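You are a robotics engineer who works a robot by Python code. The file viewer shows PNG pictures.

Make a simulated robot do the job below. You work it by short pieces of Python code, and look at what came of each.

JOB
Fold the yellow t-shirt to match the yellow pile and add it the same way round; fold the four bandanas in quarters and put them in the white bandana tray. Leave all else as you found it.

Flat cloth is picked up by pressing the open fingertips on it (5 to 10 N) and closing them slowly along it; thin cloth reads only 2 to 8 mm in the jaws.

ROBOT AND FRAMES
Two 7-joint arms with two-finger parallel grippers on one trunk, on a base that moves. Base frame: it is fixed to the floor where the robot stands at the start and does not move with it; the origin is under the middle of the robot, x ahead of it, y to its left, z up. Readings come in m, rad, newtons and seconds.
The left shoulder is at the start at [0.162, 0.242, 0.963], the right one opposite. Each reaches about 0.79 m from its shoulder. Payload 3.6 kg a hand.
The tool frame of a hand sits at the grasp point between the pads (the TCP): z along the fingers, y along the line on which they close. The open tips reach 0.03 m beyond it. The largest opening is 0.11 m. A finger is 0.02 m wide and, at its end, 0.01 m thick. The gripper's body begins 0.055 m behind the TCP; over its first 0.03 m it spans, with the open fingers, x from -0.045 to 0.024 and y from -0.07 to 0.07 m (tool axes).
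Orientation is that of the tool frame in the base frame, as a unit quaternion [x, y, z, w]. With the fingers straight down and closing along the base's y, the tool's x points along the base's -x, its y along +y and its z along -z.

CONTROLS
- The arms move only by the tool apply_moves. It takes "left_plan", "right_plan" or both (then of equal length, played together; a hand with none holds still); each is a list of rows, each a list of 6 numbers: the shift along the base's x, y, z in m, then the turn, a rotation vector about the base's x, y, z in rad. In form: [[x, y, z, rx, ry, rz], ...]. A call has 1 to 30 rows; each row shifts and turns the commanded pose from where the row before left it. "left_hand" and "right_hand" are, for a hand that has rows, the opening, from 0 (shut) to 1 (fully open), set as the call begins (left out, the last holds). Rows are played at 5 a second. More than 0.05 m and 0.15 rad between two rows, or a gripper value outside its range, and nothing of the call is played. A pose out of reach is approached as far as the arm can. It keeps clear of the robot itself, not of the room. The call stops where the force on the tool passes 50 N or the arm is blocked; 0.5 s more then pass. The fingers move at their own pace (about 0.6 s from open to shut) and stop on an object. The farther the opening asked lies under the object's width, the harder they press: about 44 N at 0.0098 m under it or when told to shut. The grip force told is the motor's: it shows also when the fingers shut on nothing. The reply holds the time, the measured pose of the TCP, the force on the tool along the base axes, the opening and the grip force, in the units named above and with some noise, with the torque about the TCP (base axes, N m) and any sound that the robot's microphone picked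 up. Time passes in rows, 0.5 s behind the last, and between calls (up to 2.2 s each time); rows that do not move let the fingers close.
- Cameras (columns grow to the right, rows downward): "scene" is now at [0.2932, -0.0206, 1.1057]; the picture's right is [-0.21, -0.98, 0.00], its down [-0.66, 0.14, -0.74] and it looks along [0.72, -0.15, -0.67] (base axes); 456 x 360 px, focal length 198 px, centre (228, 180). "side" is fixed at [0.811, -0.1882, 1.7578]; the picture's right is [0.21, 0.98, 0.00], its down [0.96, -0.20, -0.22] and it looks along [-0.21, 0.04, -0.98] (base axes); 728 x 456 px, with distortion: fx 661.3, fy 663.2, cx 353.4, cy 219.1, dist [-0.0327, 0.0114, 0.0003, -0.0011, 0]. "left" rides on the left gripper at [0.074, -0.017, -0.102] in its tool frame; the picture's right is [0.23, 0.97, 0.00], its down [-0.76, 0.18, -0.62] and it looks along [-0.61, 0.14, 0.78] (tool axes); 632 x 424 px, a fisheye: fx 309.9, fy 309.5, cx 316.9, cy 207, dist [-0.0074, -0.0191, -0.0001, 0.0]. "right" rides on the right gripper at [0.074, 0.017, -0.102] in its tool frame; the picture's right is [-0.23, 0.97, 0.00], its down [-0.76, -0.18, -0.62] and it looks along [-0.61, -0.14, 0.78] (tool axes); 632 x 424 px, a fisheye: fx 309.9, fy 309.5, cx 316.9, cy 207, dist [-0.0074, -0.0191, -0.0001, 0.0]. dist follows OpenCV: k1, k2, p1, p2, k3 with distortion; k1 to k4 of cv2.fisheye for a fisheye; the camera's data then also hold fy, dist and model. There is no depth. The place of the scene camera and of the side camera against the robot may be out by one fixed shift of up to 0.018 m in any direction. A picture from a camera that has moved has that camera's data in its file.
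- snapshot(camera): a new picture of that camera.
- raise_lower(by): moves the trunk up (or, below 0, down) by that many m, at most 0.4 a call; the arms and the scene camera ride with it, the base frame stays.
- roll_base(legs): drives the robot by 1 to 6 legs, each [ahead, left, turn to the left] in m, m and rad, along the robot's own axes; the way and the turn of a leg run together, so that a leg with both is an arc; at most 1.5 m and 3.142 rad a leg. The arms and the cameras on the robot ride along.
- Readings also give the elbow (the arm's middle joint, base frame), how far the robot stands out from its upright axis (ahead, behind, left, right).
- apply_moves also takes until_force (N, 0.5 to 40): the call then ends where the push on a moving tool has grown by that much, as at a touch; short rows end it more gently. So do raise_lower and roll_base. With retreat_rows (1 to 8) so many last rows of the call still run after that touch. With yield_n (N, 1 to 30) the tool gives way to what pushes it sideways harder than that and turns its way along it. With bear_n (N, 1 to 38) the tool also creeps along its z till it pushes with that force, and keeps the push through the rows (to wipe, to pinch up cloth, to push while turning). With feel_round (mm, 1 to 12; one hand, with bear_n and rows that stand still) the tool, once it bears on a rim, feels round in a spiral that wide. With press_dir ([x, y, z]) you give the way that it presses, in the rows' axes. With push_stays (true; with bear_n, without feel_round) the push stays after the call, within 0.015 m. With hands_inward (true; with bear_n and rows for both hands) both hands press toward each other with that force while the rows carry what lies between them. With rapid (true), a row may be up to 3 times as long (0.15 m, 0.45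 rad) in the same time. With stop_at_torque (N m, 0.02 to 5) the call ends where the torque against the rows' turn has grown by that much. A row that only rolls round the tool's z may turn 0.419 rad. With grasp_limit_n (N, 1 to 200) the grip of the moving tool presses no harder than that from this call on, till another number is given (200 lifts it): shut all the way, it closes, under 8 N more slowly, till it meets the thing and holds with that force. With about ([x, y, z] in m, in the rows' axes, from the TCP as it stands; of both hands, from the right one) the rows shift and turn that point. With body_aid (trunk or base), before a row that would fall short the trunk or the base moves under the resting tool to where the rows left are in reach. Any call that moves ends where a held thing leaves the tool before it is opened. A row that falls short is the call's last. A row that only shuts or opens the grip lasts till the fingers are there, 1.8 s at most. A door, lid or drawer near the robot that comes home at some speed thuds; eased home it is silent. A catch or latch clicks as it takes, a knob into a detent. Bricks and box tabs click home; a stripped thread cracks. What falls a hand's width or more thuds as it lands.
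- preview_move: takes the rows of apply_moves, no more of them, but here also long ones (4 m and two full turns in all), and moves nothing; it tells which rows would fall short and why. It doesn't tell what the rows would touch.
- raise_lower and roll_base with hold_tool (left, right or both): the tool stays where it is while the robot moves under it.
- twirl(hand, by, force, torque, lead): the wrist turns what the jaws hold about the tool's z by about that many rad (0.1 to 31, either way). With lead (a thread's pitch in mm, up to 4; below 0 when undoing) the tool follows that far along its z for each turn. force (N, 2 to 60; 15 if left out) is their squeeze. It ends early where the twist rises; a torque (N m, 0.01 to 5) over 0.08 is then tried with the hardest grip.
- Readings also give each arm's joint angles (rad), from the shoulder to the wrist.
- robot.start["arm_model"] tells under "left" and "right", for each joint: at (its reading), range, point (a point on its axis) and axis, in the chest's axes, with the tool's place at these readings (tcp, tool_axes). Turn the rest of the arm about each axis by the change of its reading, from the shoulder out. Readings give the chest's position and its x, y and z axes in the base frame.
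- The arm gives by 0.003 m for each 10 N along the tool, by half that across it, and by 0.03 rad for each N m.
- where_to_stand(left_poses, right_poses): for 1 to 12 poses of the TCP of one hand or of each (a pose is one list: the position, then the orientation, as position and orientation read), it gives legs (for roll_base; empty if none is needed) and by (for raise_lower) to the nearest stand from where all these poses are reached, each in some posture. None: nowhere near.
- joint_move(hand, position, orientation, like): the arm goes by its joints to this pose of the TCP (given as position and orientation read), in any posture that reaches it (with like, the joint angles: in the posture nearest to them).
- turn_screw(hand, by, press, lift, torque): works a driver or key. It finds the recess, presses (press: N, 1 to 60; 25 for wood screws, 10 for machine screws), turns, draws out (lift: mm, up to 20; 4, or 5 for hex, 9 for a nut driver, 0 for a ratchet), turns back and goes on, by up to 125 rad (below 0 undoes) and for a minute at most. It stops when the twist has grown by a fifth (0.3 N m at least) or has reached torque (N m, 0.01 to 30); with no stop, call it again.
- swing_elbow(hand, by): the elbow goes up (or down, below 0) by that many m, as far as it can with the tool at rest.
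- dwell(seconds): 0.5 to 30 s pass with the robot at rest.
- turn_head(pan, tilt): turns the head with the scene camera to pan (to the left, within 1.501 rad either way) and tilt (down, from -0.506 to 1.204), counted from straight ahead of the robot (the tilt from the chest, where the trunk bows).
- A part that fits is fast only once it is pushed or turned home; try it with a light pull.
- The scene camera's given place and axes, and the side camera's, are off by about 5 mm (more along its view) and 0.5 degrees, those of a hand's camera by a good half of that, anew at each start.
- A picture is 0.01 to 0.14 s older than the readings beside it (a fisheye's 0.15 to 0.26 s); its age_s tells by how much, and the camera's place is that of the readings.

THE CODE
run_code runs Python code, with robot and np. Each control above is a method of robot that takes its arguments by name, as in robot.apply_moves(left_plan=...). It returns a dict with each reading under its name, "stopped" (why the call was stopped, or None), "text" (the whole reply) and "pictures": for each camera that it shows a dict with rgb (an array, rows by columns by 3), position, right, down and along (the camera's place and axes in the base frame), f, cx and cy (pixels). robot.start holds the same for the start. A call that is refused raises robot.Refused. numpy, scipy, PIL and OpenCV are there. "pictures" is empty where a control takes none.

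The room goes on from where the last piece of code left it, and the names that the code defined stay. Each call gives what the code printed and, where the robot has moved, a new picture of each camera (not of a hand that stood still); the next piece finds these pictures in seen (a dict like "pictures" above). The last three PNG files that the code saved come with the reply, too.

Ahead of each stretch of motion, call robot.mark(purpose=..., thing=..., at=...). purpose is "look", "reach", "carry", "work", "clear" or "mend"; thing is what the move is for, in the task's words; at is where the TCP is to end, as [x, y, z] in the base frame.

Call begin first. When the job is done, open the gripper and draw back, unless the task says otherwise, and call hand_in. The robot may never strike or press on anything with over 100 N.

Request:
begin()

```text
The code runs in /workdir/runs/start0.
time_s: 0.0
left_position: [0.4596, 0.1613, 0.9727]
left_orientation: [-0.004, 1.0, -0.001, 0.003]
left_contact_force: [0.0, 0.0, 0.0]
left_torque: [0.0, 0.0, 0.0]
left_gripper_width: 0.1099
left_grip_force: 0.0
left_joint angles: [2.651, 0.738, -1.656, 2.033, 2.866, -2.063, 2.012]
left_elbow: [0.3601, 0.4299, 1.116]
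right_position: [0.4203, -0.219, 0.9735]
right_orientation: [-0.002, 1.0, 0.001, 0.004]
right_contact_force: [0.0, 0.0, 0.0]
right_torque: [0.0, 0.0, 0.0]
right_gripper_width: 0.1099
right_grip_force: 0.0
right_joint angles: [2.44, 0.948, -1.328, 2.194, -1.89, 2.405, -2.683]
right_elbow: [0.3431, -0.4789, 1.0601]
trunk travel left (down, up): [-0.084, 0.679]
robot x, y, heading: [0.002, 0.0002, 0.001]
stands out: [0.52, 0.27, 0.49, 0.55]
chest position: [0.1447, 0.0001, 0.9701]
chest axes: [[0.9162, 0.0, -0.4007], [0.0, 1.0, 0.0], [0.4007, 0.0, 0.9162]]
head pan, tilt: [-0.208, 0.74]
at 0 s; pictures: scene, right, left, side
```

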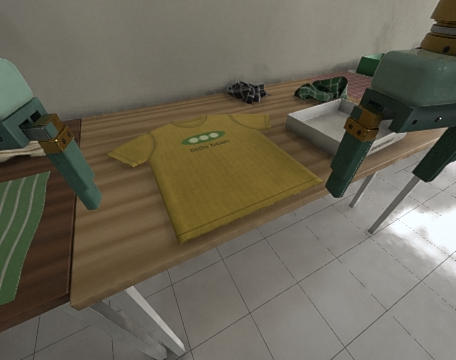

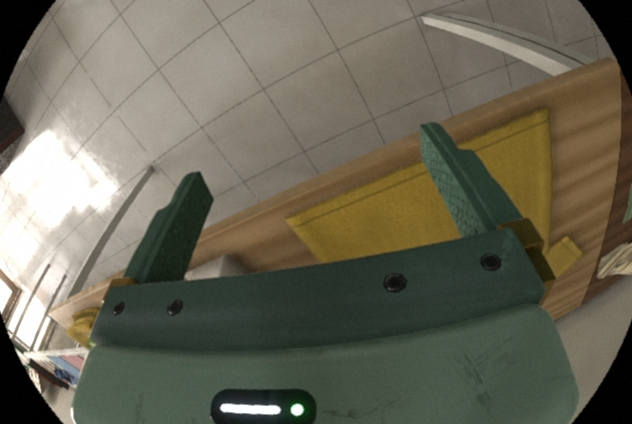

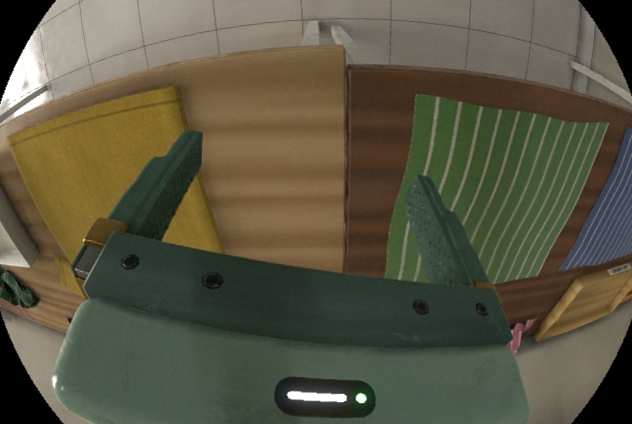

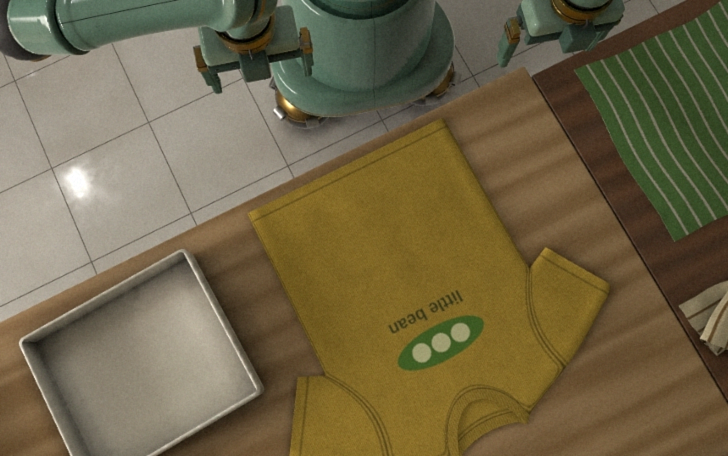

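```python
import numpy as np, cv2
from PIL import Image
print(robot.start.keys())
for k,v in robot.start['pictures'].items():
    print(k,{a:(b if a!='rgb' else b.shape) for a,b in v.items()})
print(robot.start['arm_model'])
def save(p,name,s=2,box=None):
    im=p['rgb'] if isinstance(p,dict) else p
    if box is not None: im=im[box[1]:box[3],box[0]:box[2]]
    Image.fromarray(cv2.resize(im,None,fx=s,fy=s,interpolation=cv2.INTER_CUBIC)).save(name)
save(robot.start['pictures']['scene'],'a.png',3)
save(robot.start['pictures']['side'],'b.png',2)
```

```text
dict_keys(['stopped', 'text', 'time_s', 'left_position', 'left_orientation', 'left_contact_force', 'left_torque', 'left_gripper_width', 'left_grip_force', 'left_joint angles', 'left_elbow', 'right_position', 'right_orientation', 'right_contact_force', 'right_torque', 'right_gripper_width', 'right_grip_force', 'right_joint angles', 'right_elbow', 'trunk travel left (down, up)', 'robot x, y, heading', 'stands out', 'chest position', 'chest axes', 'head pan, tilt', 'pictures', 'arm_model'])
scene {'position': array([ 0.2932, -0.0206,  1.1057]), 'right': array([-2.070e-01, -9.784e-01,  1.000e-04]), 'down': array([-0.6599,  0.1395, -0.7383]), 'along': array([ 0.7223, -0.1529, -0.6744]), 'f': 197.5, 'cx': 228.0, 'cy': 180.0, 'age_s': 0.044, 'rgb': (360, 456, 3)}
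right {'position': array([ 0.3468, -0.2022,  1.0754]), 'right': array([0.2245, 0.9744, 0.0028]), 'down': array([ 0.7583, -0.1765,  0.6276]), 'along': array([ 0.6121, -0.1388, -0.7785]), 'f': 309.9, 'cx': 316.9, 'cy': 207.0, 'fy': 309.5, 'dist': array([-0.0074, -0.0191, -0.0001,  0.    ]), 'model': 'fisheye', 'age_s': 0.194, 'rgb': (424, 632, 3)}
left {'position': array([0.3857, 0.1419, 1.0754]), 'right': array([-0.236 ,  0.9718, -0.002 ]), 'down': array([0.7566, 0.1851, 0.627 ]), 'along': array([ 0.6097,  0.1465, -0.7789]), 'f': 309.9, 'cx': 316.9, 'cy': 207.0, 'fy': 309.5, 'dist': array([-0.0074, -0.0191, -0.0001,  0.    ]), 'model': 'fisheye', 'age_s': 0.252, 'rgb': (424, 632, 3)}
side {'position': array([ 0.811 , -0.1882,  1.7578]), 'right': array([0.207 , 0.9783, 0.    ]), 'down': array([ 0.9552, -0.2021, -0.2164]), 'along': array([-0.2117,  0.0448, -0.9763]), 'f': 661.3, 'cx': 353.4, 'cy': 219.1, 'fy': 663.2, 'dist': array([-0.0327,  0.0114,  0.0003, -0.0011,  0.    ]), 'model': 'radial', 'age_s': 0.067, 'rgb': (456, 728, 3)}
{'left': {'at': [2.65063, 0.7381, -1.65614, 2.03401, 2.86653, -2.06315, 2.01289], 'range': [[-1.15192, 2.96706], [-0.40143, 2.56563], [-2.56563, 2.56563], [0.03491, 2.51327], [-2.86234, 2.86234], [-2.86234, 2.86234], [-3.00197, 3.00197]], 'point': [[0.0192, 0.1737, 0.0], [0.0192, 0.2417, 0.0], [0.0518, 0.3047, 0.0611], [0.1393, 0.4302, 0.2197], [0.1713, 0.3497, 0.2625], [0.2093, 0.1616, 0.302], [0.2317, 0.1616, 0.2518]], 'axis': [[0.0, -1.0, 0.0], [-0.8822, 0.0, 0.4708], [-0.3483, -0.6729, -0.6526], [0.852, 0.0631, -0.5197], [-0.1941, 0.9601, -0.2016], [-0.9215, 0.3635, 0.137], [-0.4065, 0.001, 0.9137]], 'slides': [False, False, False, False, False, False, False], 'tcp': [0.2866, 0.1614, 0.1284], 'tool_axes': [[-0.9136, -0.0095, -0.4065], [-0.0082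, 1.0, -0.0048], [0.4065, -0.001, -0.9137]]}, 'right': {'at': [2.44049, 0.94771, -1.3275, 2.19388, -1.88967, 2.40541, -2.68257], 'range': [[-1.15192, 2.96706], [-0.40143, 2.56563], [-2.56563, 2.56563], [0.03491, 2.51327], [-2.86234, 2.86234], [-2.86234, 2.86234], [-3.00197, 3.00197]], 'point': [[0.0192, -0.1736, 0.0001], [0.0192, -0.2417, 0.0001], [0.0544, -0.3177, 0.0418], [0.146, -0.4785, 0.1614], [0.1644, -0.4021, 0.2175], [0.1729, -0.2192, 0.2871], [0.1953, -0.2191, 0.2368]], 'axis': [[0.0, -1.0, 0.0], [0.7646, 0.0, -0.6445], [0.3761, -0.8121, 0.4461], [-0.8682, -0.1405, 0.476], [0.0435, 0.9338, 0.3551], [-0.1492, 0.7757, -0.6132], [0.4073, 0.0012, -0.9133]], 'slides': [False, False, False, False, False, False, False], 'tcp': [0.2503, -0.219, 0.1136], 'tool_axes': [[-0.9133, -0.0031, -0.4073], [-0.0033, 1.0, -0.0002], [0.4073, 0.0012, -0.9133]]}}
at 0 s; pictures: a.png, b.png
```

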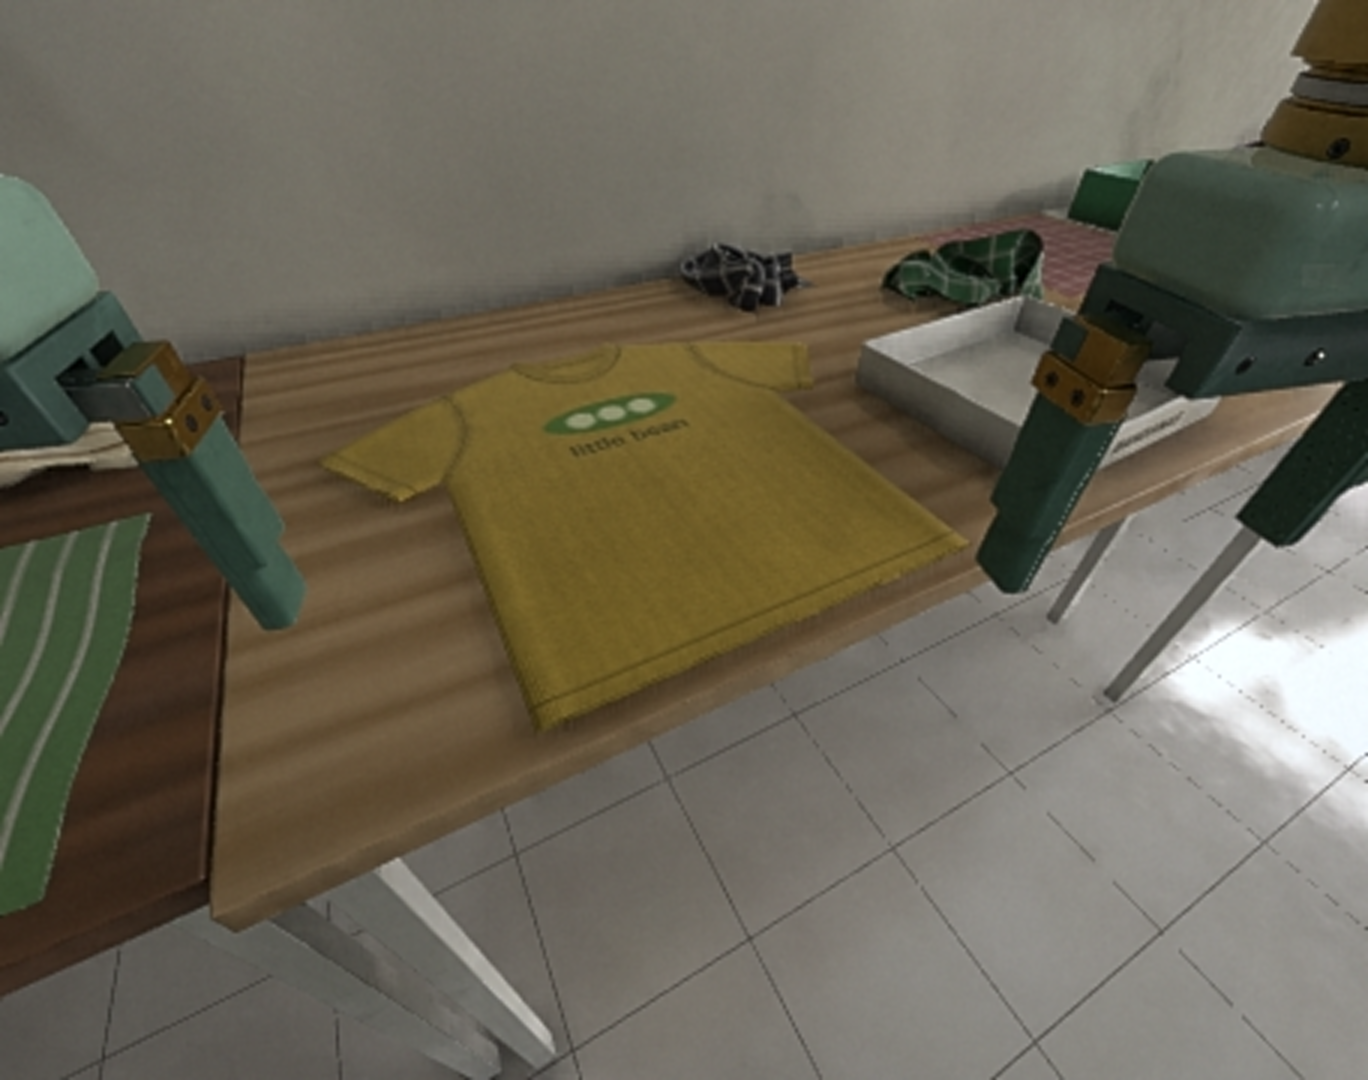

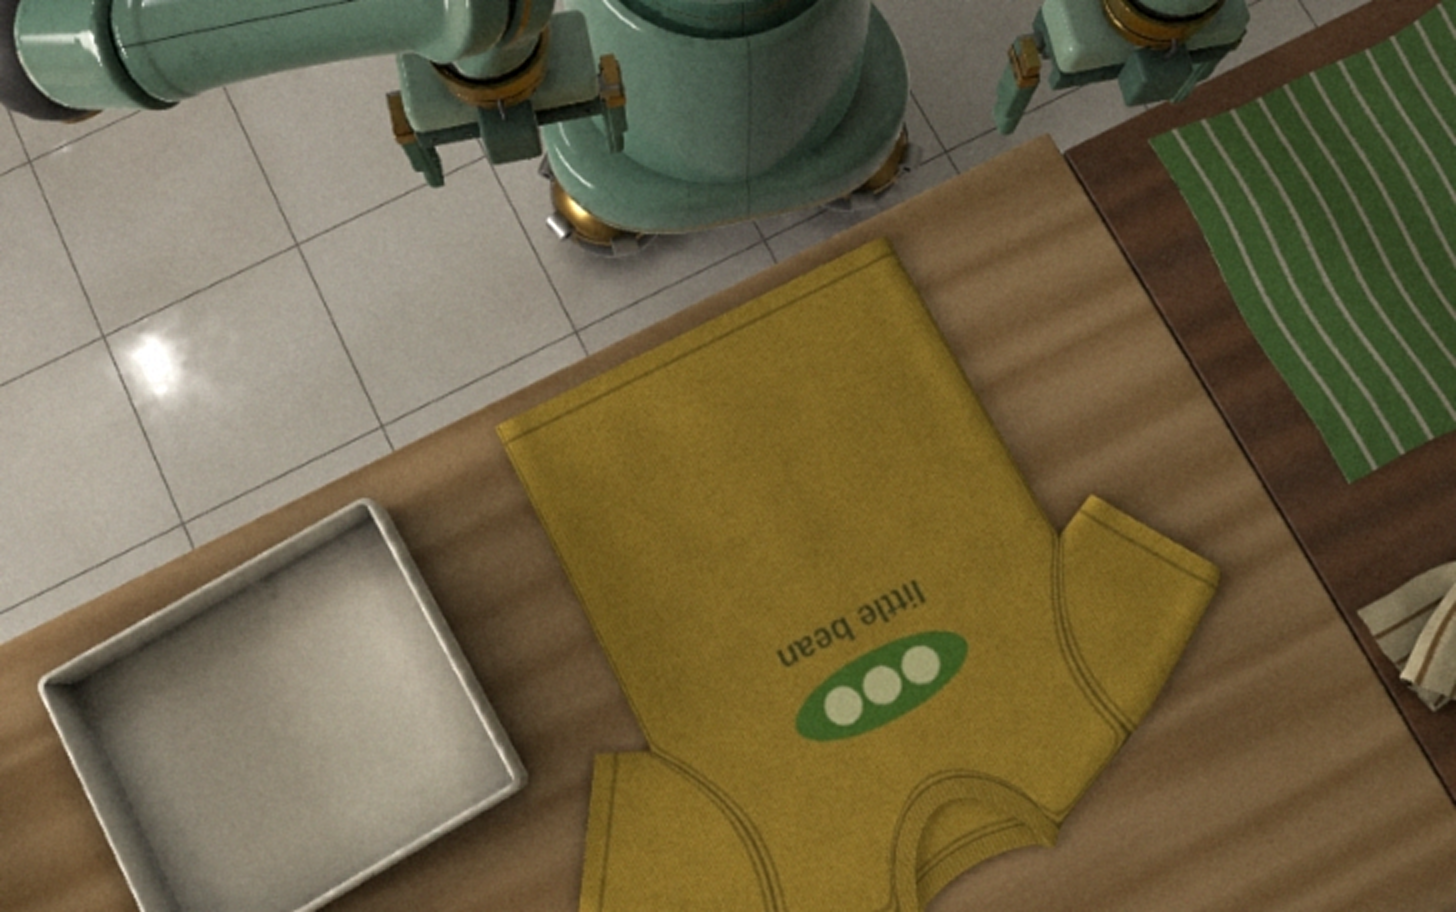

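```python
P={}
P['s0']=robot.start['pictures']['scene']; P['side0']=robot.start['pictures']['side']; P['l0']=robot.start['pictures']['left']; P['r0']=robot.start['pictures']['right']
robot.mark(purpose='look',thing='bandanas and yellow pile',at=[0.46,0.16,0.97])
r=robot.turn_head(pan=0.95,tilt=0.45)
print(r['text'])
P['s1']=r['pictures']['scene'] if 'scene' in r['pictures'] else robot.snapshot(camera='scene')['pictures']['scene']
r=robot.turn_head(pan=-1.1,tilt=0.4)
P['s2']=r['pictures']['scene'] if 'scene' in r['pictures'] else robot.snapshot(camera='scene')['pictures']['scene']
save(P['s1'],'a.png',3);save(P['s2'],'b.png',3)
```

```text
time_s: 1.8
left_position: [0.4593, 0.1614, 0.9731]
left_orientation: [-0.004, 1.0, -0.001, 0.003]
left_contact_force: [0.1, 0.0, 0.0]
left_torque: [0.0, 0.01, 0.0]
left_gripper_width: 0.1099
left_grip_force: 0.1
left_joint angles: [2.653, 0.738, -1.656, 2.033, 2.869, -2.065, 2.012]
left_elbow: [0.3601, 0.4299, 1.116]
right_position: [0.42, -0.2189, 0.9739]
right_orientation: [-0.002, 1.0, 0.001, 0.003]
right_contact_force: [-0.2, 0.0, 0.0]
right_torque: [-0.01, -0.02, 0.0]
right_gripper_width: 0.1099
right_grip_force: 0.0
right_joint angles: [2.442, 0.948, -1.326, 2.194, -1.888, 2.407, -2.683]
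right_elbow: [0.3431, -0.4781, 1.0601]
trunk travel left (down, up): [-0.084, 0.679]
robot x, y, heading: [0.002, 0.0002, 0.001]
stands out: [0.52, 0.27, 0.49, 0.55]
chest position: [0.1447, 0.0001, 0.9701]
chest axes: [[0.9162, 0.0, -0.4007], [0.0, 1.0, 0.0], [0.4007, 0.0, 0.9162]]
head pan, tilt: [0.948, 0.45]
at 4 s; pictures: scene, side, a.png, b.png
```

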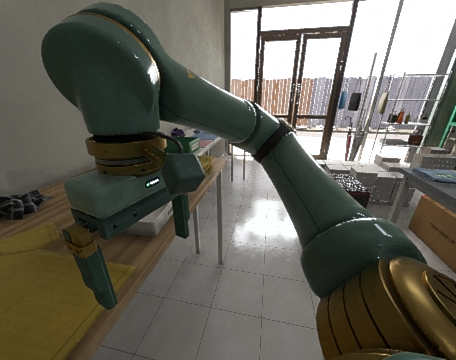

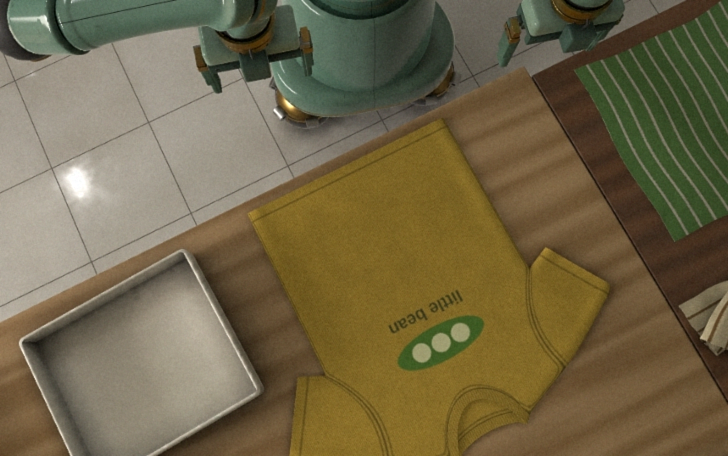

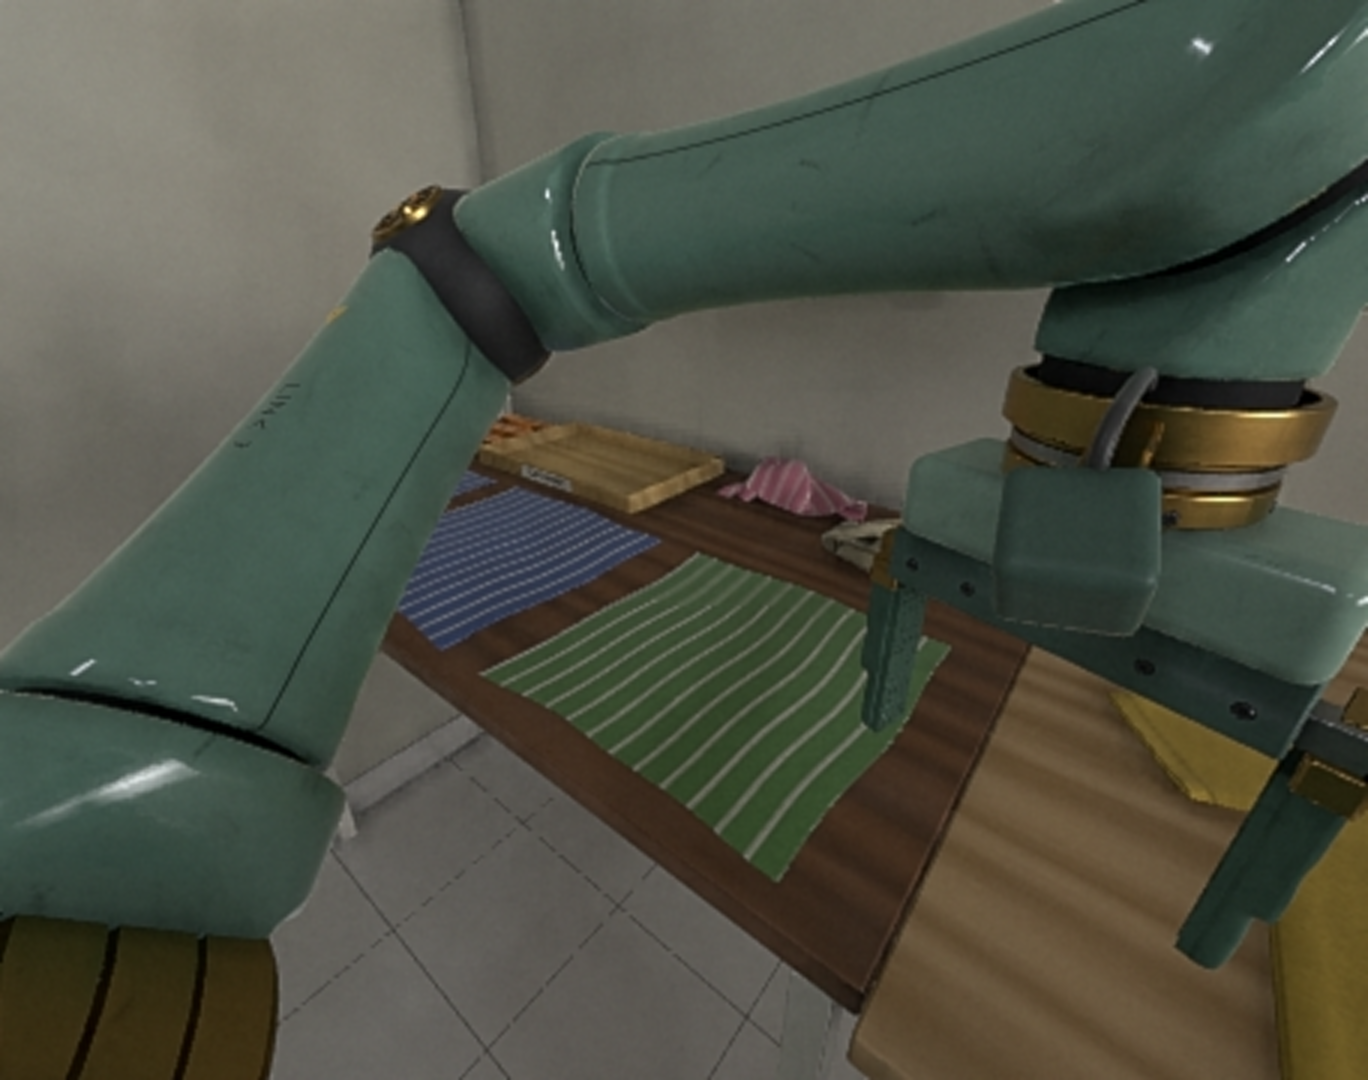

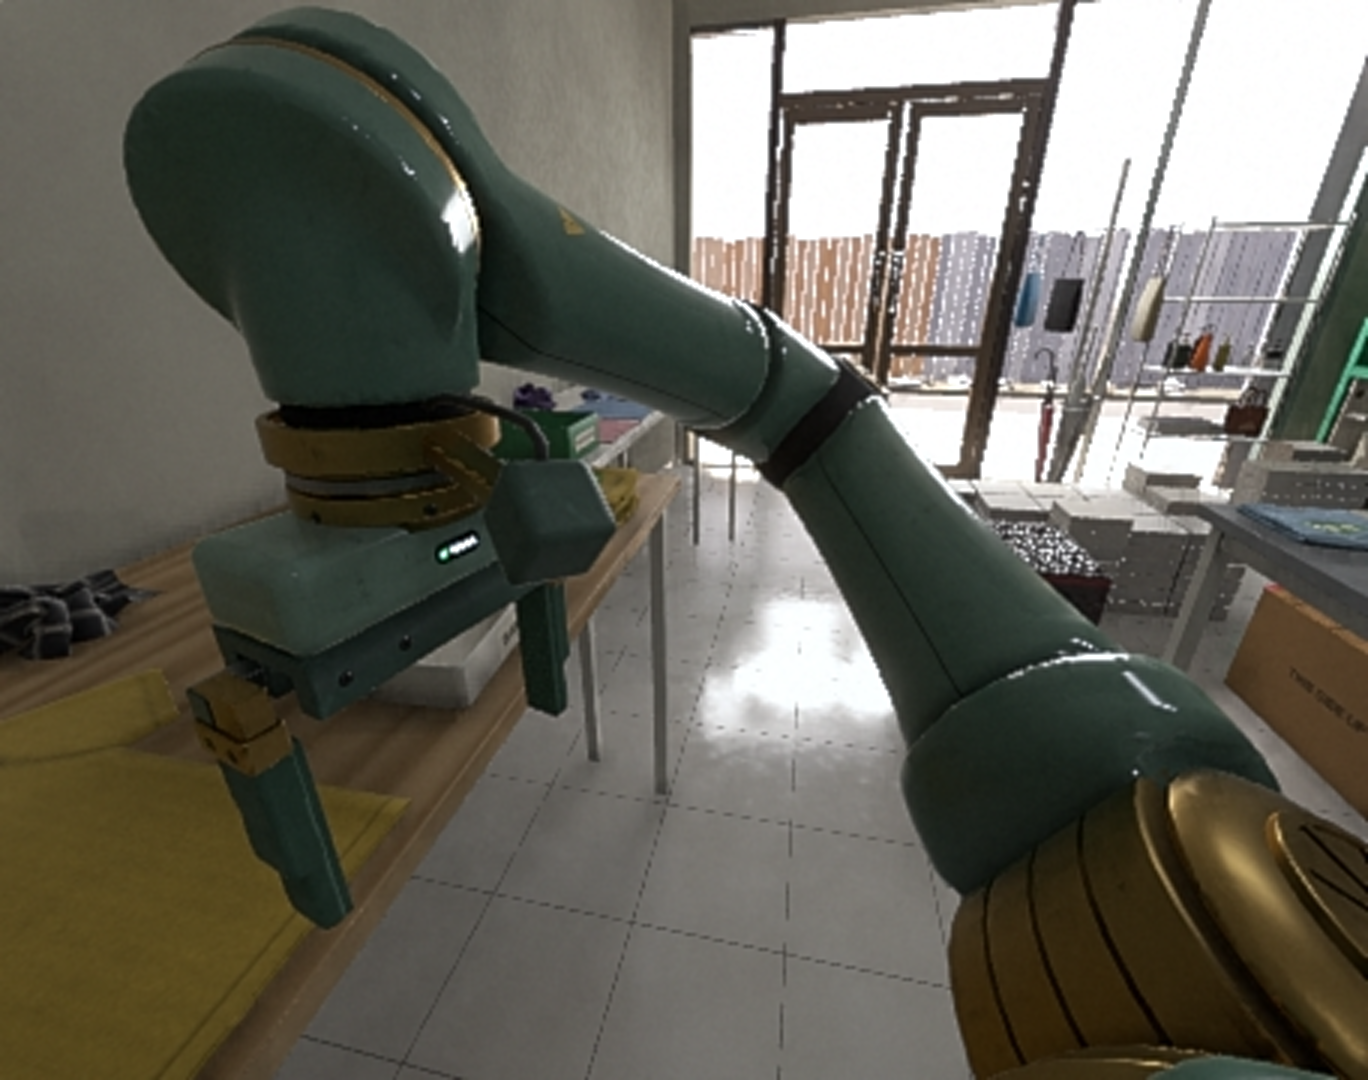

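```python
def ray(p,u,v):
    fx=p['f']; fy=p.get('fy',fx)
    K=np.array([[fx,0,p['cx']],[0,fy,p['cy']],[0,0,1.]])
    pt=np.array([[[u,v]]],float)
    m=p.get('model')
    if m=='fisheye':
        x=(u-p['cx'])/fx; y=(v-p['cy'])/fy; rd=np.hypot(x,y); k=p['dist']; th=rd
        for _ in range(20):
            th=rd/(1+k[0]*th**2+k[1]*th**4+k[2]*th**6+k[3]*th**8)
        s=np.sin(th)/rd if rd>1e-9 else 1
        d=np.array([x*s,y*s,np.cos(th)])
    elif m=='radial':
        x,y=cv2.undistortPoints(pt,K,np.array(p['dist'],float))[0,0]; d=np.array([x,y,1])
    else:
        d=np.array([(u-p['cx'])/fx,(v-p['cy'])/fy,1])
    d=d[0]*np.array(p['right'])+d[1]*np.array(p['down'])+d[2]*np.array(p['along'])
    return np.array(p['position']),d/np.linalg.norm(d)
def onz(p,u,v,z):
    o,d=ray(p,u,v); return o+d*(z-o[2])/d[2]
def proj(p,X):
    X=np.asarray(X,float); sh=X.shape[:-1]; X=X.reshape(-1,3)-np.array(p['position'])
    c=np.stack([X@p['right'],X@p['down'],X@p['along']],1)
    fx=p['f']; fy=p.get('fy',fx); m=p.get('model')
    if m=='fisheye':
        r=np.hypot(c[:,0],c[:,1])+1e-12; th=np.arctan2(r,c[:,2]); k=p['dist']
        td=th*(1+k[0]*th**2+k[1]*th**4+k[2]*th**6+k[3]*th**8)
        x=c[:,0]/r*td; y=c[:,1]/r*td; bad=th>1.45
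    else:
        zz=np.where(c[:,2]>1e-3,c[:,2],1e-3); x=c[:,0]/zz; y=c[:,1]/zz; bad=c[:,2]<1e-3
        if m=='radial':
            k1,k2,p1,p2,k3=p['dist']; r2=x*x+y*y; g=1+k1*r2+k2*r2**2+k3*r2**3
            x,y=x*g+2*p1*x*y+p2*(r2+2*x*x), y*g+p1*(r2+2*y*y)+2*p2*x*y
    u=x*fx+p['cx']; v=y*fy+p['cy']; u[bad]=-1e4; v[bad]=-1e4
    return np.stack([u,v],1).reshape(sh+(2,))
def tri(obs):
    A=np.zeros((3,3)); b=np.zeros(3); R=[]
    for p,u,v in obs:
        o,d=ray(p,u,v); M=np.eye(3)-np.outer(d,d); A+=M; b+=M@o; R.append((o,M))
    X=np.linalg.solve(A,b)
    return X,[round(float(np.linalg.norm(M@(X-o))),4) for o,M in R]
np.set_printoptions(precision=4,suppress=True,linewidth=150)
s0,sd,l0,r0=P['s0'],P['side0'],P['l0'],P['r0']
def S(u,v,k): return ((u+.5)/k-.5,(v+.5)/k-.5)
for nm,a,b in [('hemL',(541,728),(886,239)),('hemR',(966,545),(497,427)),('slvL1',(401,500),(1091,495)),('slvL2',(322,461),(1220,572)),('dot',(610,413),(882,685)),('tcorner',(213,915),(1048,134)),('traytop',(863,345),(524,782))]:
    print(nm,tri([(s0,*S(*a,3)),(sd,*S(*b,2))]))
print(tri([(l0,177,87),(r0,548,110),(sd,*S(886,239,2))]))
print(tri([(l0,8,138),(r0,287,219),(sd,*S(497,427,2))]))
print(tri([(l0,344,45),(r0,617,60),(sd,*S(1048,134,2))]))
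print(tri([(l0,177,87),(r0,548,110)]),tri([(l0,8,138),(r0,287,219)]))
```

```text
hemL (array([0.4801, 0.0218, 0.8051]), [0.0003, 0.0003])
hemR (array([ 0.5651, -0.2932,  0.807 ]), [0.0017, 0.0017])
slvL1 (array([0.7042, 0.1227, 0.8098]), [0.002, 0.002])
slvL2 (array([0.778 , 0.1992, 0.8084]), [0.0012, 0.0012])
dot (array([ 0.8053, -0.0576,  0.8092]), [0.003, 0.003])
tcorner (array([0.4193, 0.1693, 0.8005]), [0.0012, 0.0012])
traytop (array([ 0.8174, -0.3146,  0.849 ]), [0.0002, 0.0002])
(array([0.4825, 0.027 , 0.8075]), [0.0053, 0.003, 0.0061])
(array([ 0.5711, -0.2894,  0.805 ]), [0.0093, 0.0018, 0.009])
(array([0.4184, 0.1719, 0.8002]), [0.0033, 0.0036, 0.0036])
(array([0.4839, 0.031 , 0.8067]), [0.0023, 0.0023]) (array([ 0.5798, -0.2916,  0.7972]), [0.0034, 0.0034])
at 4 s; pictures: none, as the robot has not moved
```

```python
a=onz(sd,*S(1048,134,2),0.80); b=onz(sd,*S(0,645,2),0.80); print(a,b,np.arctan2(b[0]-a[0],a[1]-b[1]))
def brief(r):
    out=[f"t={r['time_s']} stopped={r['stopped']}"]
    for h in ('left','right'):
        out.append(f"{h}: p={np.array(r[h+'_position'])} q={np.array(r[h+'_orientation'])} F={r[h+'_contact_force']} w={r[h+'_gripper_width']} g={r[h+'_grip_force']} el={r[h+'_elbow']}")
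    out.append(f"base={r['robot x, y, heading']} chest={r['chest position']} cx={r['chest axes'][0]} head={r['head pan, tilt']} out={r['stands out']}")
    ex=[l for l in r['text'].split('\n') if not any(l.startswith(k) for k in ('time_s','left_','right_','trunk travel','robot x','stands out','chest ','head pan'))]
    print('\n'.join(out+ex))
robot.mark(purpose='look',thing='bandanas and yellow pile',at=[0.46,0.16,0.97])
r=robot.raise_lower(by=0.3,hold_tool='both'); brief(r)
def snap(c='scene'): return robot.snapshot(camera=c)['pictures'][c]
P['s3']=snap(); save(P['s3'],'a.png',3)
```

```text
[0.4196 0.1682 0.8   ] [ 0.6465 -0.6754  0.8   ] 0.262699906754907
t=9.3 stopped=None
left: p=[0.4595 0.1612 0.9716] q=[-0.006  1.     0.     0.002] F=[0.0, -0.1, 0.0] w=0.1099 g=0.0 el=[0.319, 0.4011, 1.2469]
right: p=[ 0.4196 -0.2192  0.9727] q=[ 0.     1.    -0.001  0.004] F=[-0.2, 0.1, -0.1] w=0.1099 g=0.1 el=[0.271, -0.4602, 1.2269]
base=[0.002, 0.0002, 0.001] chest=[0.0307, -0.0001, 1.2691] cx=[0.9965, 0.0, -0.0842] head=[-1.098, 0.398] out=[0.51, 0.27, 0.47, 0.53]
at 9 s; pictures: scene, side, a.png
```

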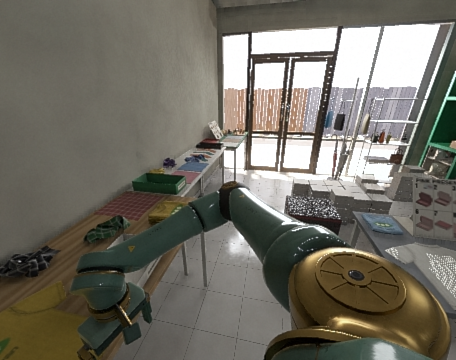

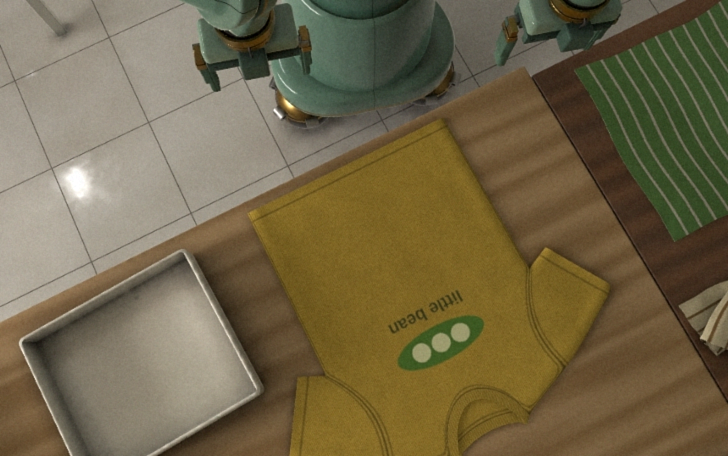

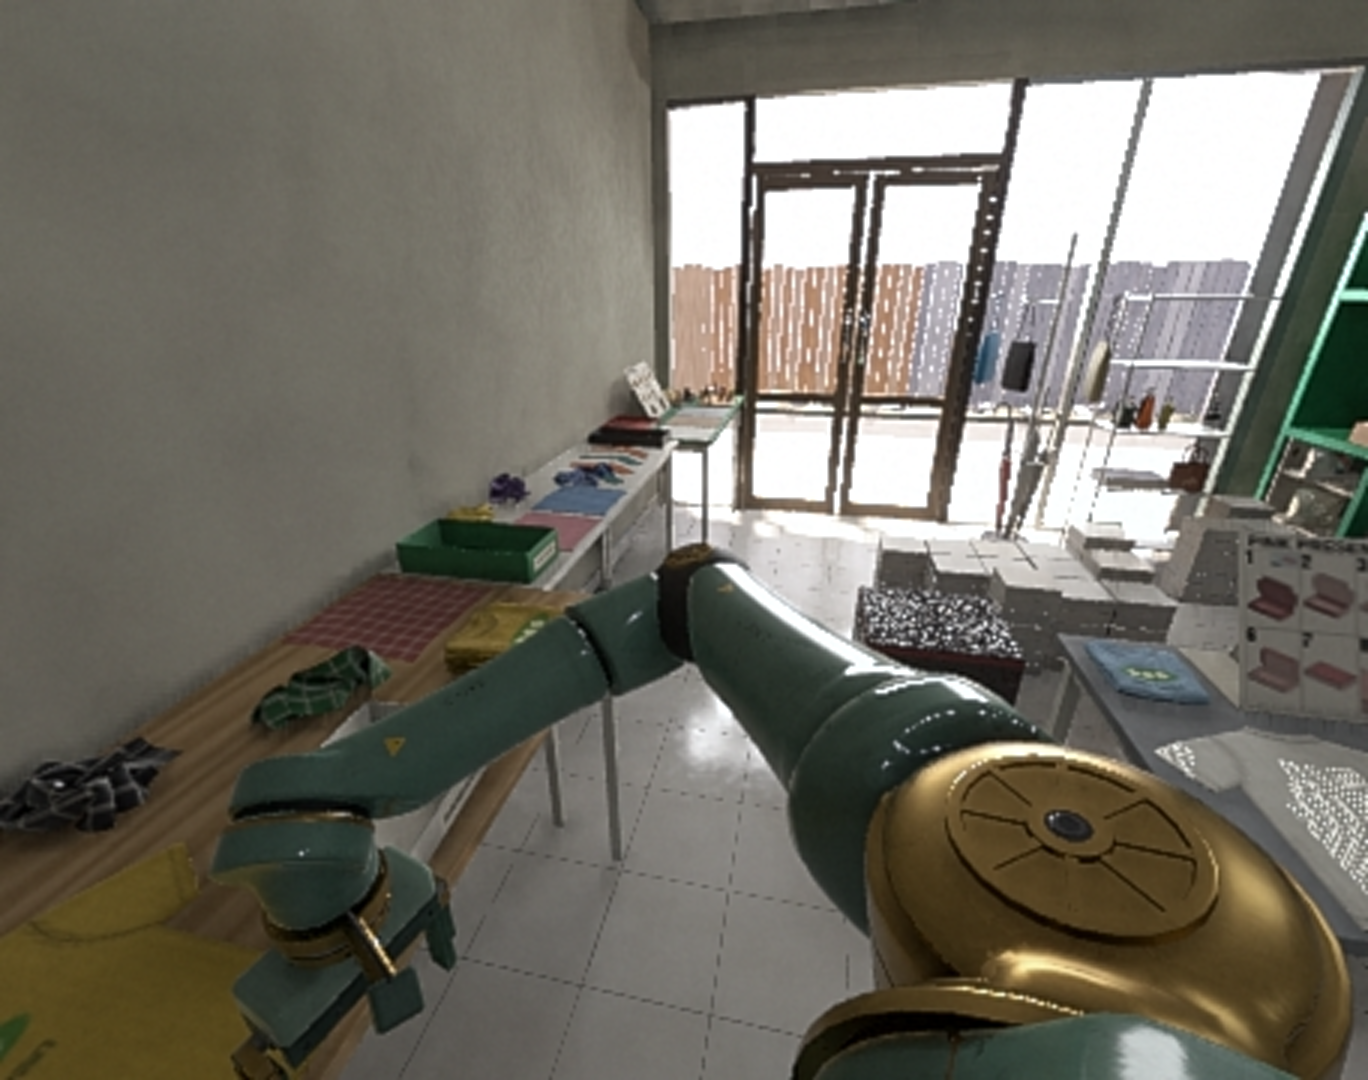

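```python
r=robot.turn_head(pan=0.0,tilt=0.55); P['s4']=snap(); save(P['s4'],'a.png',3)
r=robot.turn_head(pan=1.1,tilt=0.5); P['s5']=snap(); save(P['s5'],'b.png',3)
```

```text
at 13 s; pictures: scene, side, a.png, b.png
```

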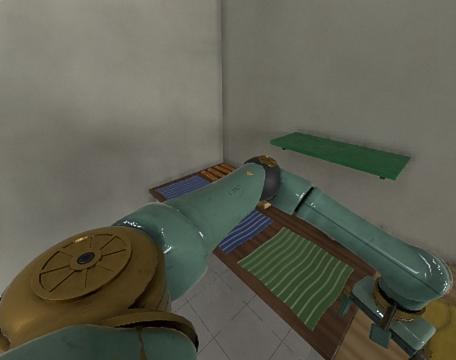

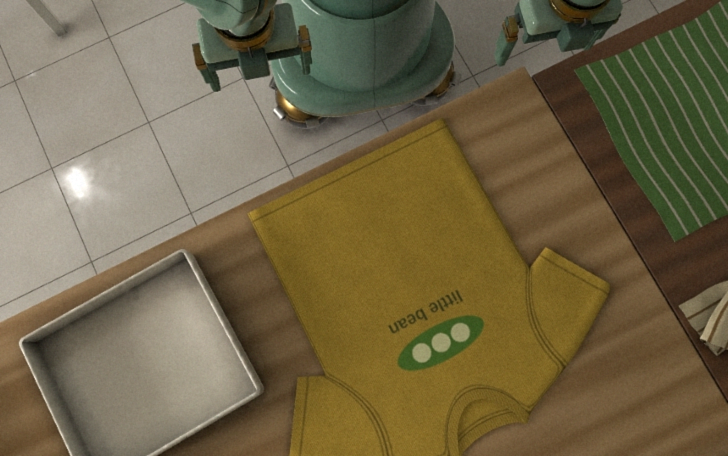

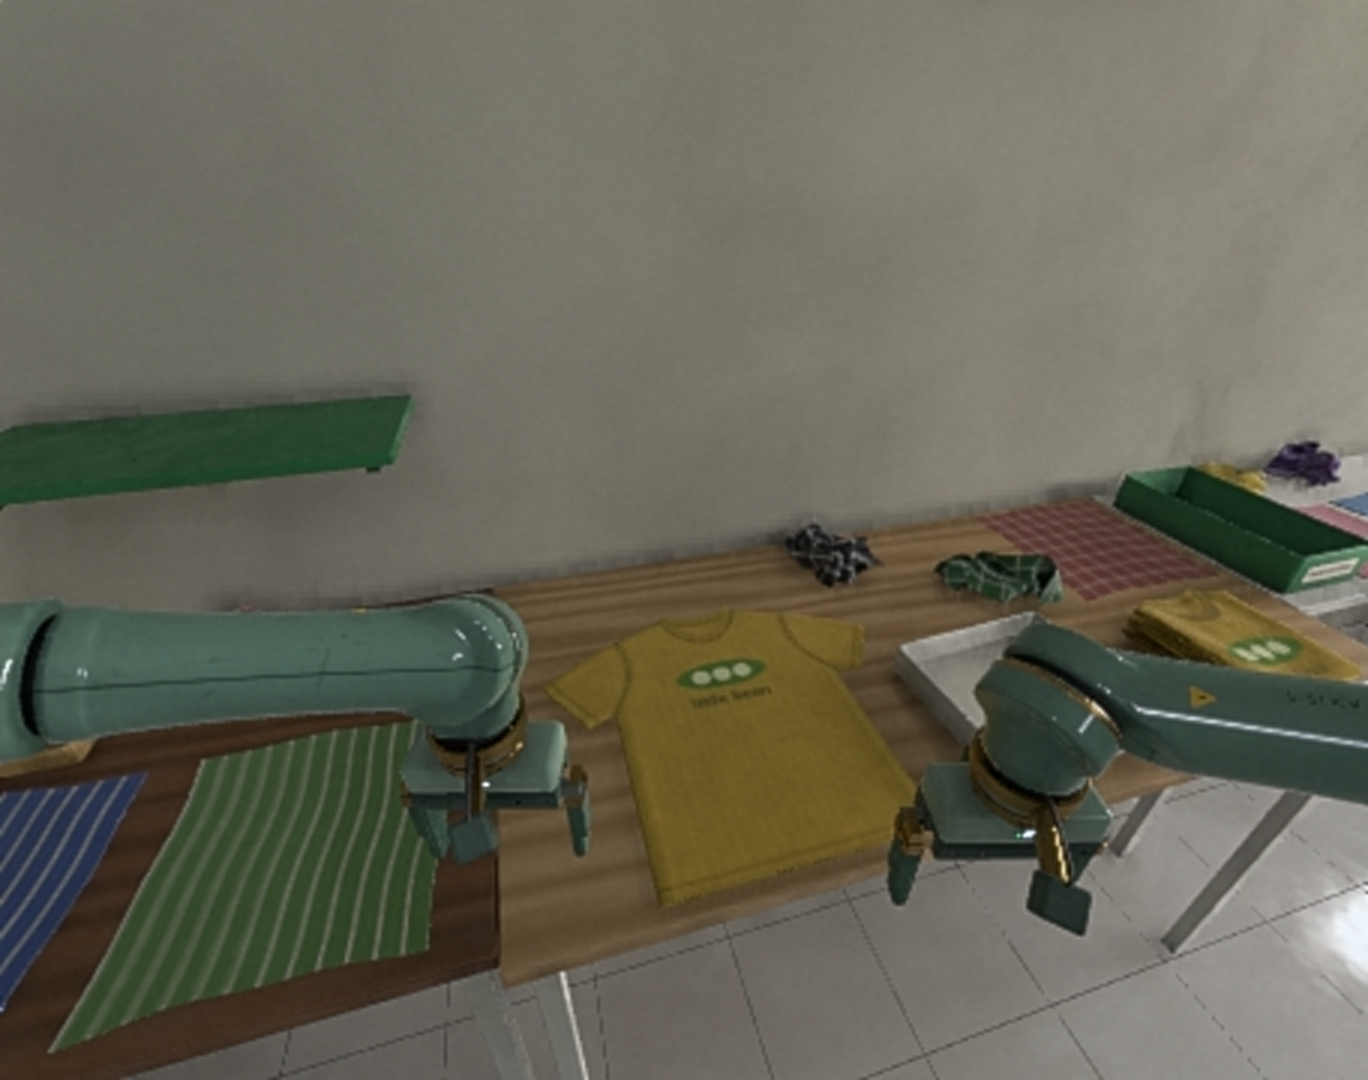

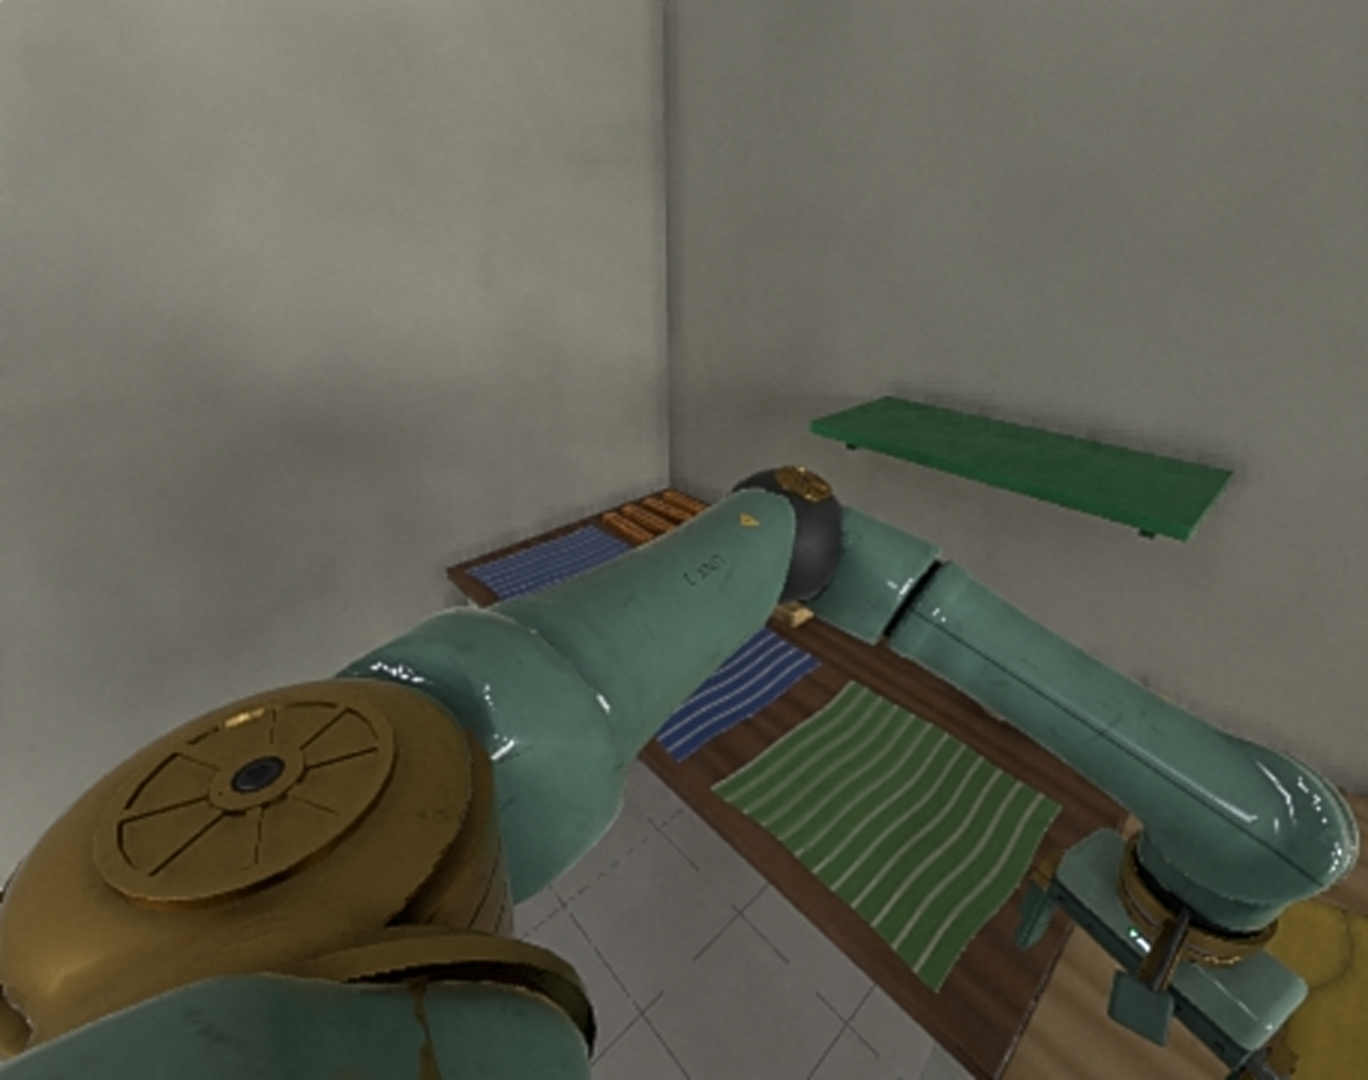

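```python
from scipy.spatial.transform import Rotation as Rot
TH=0.2627; O=np.array([0.4196,0.1682,0]); RT=Rot.from_euler('z',TH).as_matrix()
def B(p): return np.asarray(p,float)@RT.T+O      # table -> base
def T(p): return (np.asarray(p,float)-O)@RT      # base -> table
ZT=0.80
def top(p,xr,yr,z=None,ppm=1000,grid=0.05,name=None,gain=1.0,pts=None):
    z=ZT if z is None else z
    xs=np.arange(xr[1],xr[0],-1/ppm); ys=np.arange(yr[1],yr[0],-1/ppm)
    Y,X=np.meshgrid(ys,xs); W=B(np.stack([X,Y,np.full_like(X,z)],-1))
    uv=proj(p,W).astype(np.float32)
    im=cv2.remap(p['rgb'],uv[...,0],uv[...,1],cv2.INTER_CUBIC)
    if gain!=1: im=(255*np.clip(im/255.*gain,0,1)**0.85).astype(np.uint8)
    im=np.ascontiguousarray(im)
    if grid:
        for x in np.arange(np.ceil(xr[0]/grid)*grid,xr[1],grid):
            r_=int(round((xr[1]-x)*ppm)); cv2.putText(im,f'{x:.2f}',(2,r_+4),0,0.42,(0,255,255),1)
            for y in np.arange(np.ceil(yr[0]/grid)*grid,yr[1],grid):
                c=int(round((yr[1]-y)*ppm)); cv2.drawMarker(im,(c,r_),(0,255,255),cv2.MARKER_CROSS,5,1)
        for y in np.arange(np.ceil(yr[0]/grid)*grid,yr[1],grid):
            c=int(round((yr[1]-y)*ppm)); cv2.putText(im,f'{y:.2f}',(c-20,12),0,0.42,(0,255,255),1)
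    if pts is not None:
        for q in pts: cv2.circle(im,(int(round((yr[1]-q[1])*ppm)),int(round((xr[1]-q[0])*ppm))),4,(255,0,0),1)
    if name: Image.fromarray(im).save(name)
    return im
top(P['s4'],(-0.2,0.9),(-2.2,0.6),ppm=520,grid=0.1,name='a.png',gain=1.3)
top(P['s3'],(-1.8,0.9),(-4.2,0.0),ppm=340,grid=0.2,name='b.png')
top(sd,(-0.1,0.65),(-0.9,0.2),ppm=1200,name='c.png',gain=1.3)
print(T([0,0,0]))
```

```text
[-0.4489 -0.0535  0.    ]
at 13 s; pictures: a.png, b.png, c.png
```

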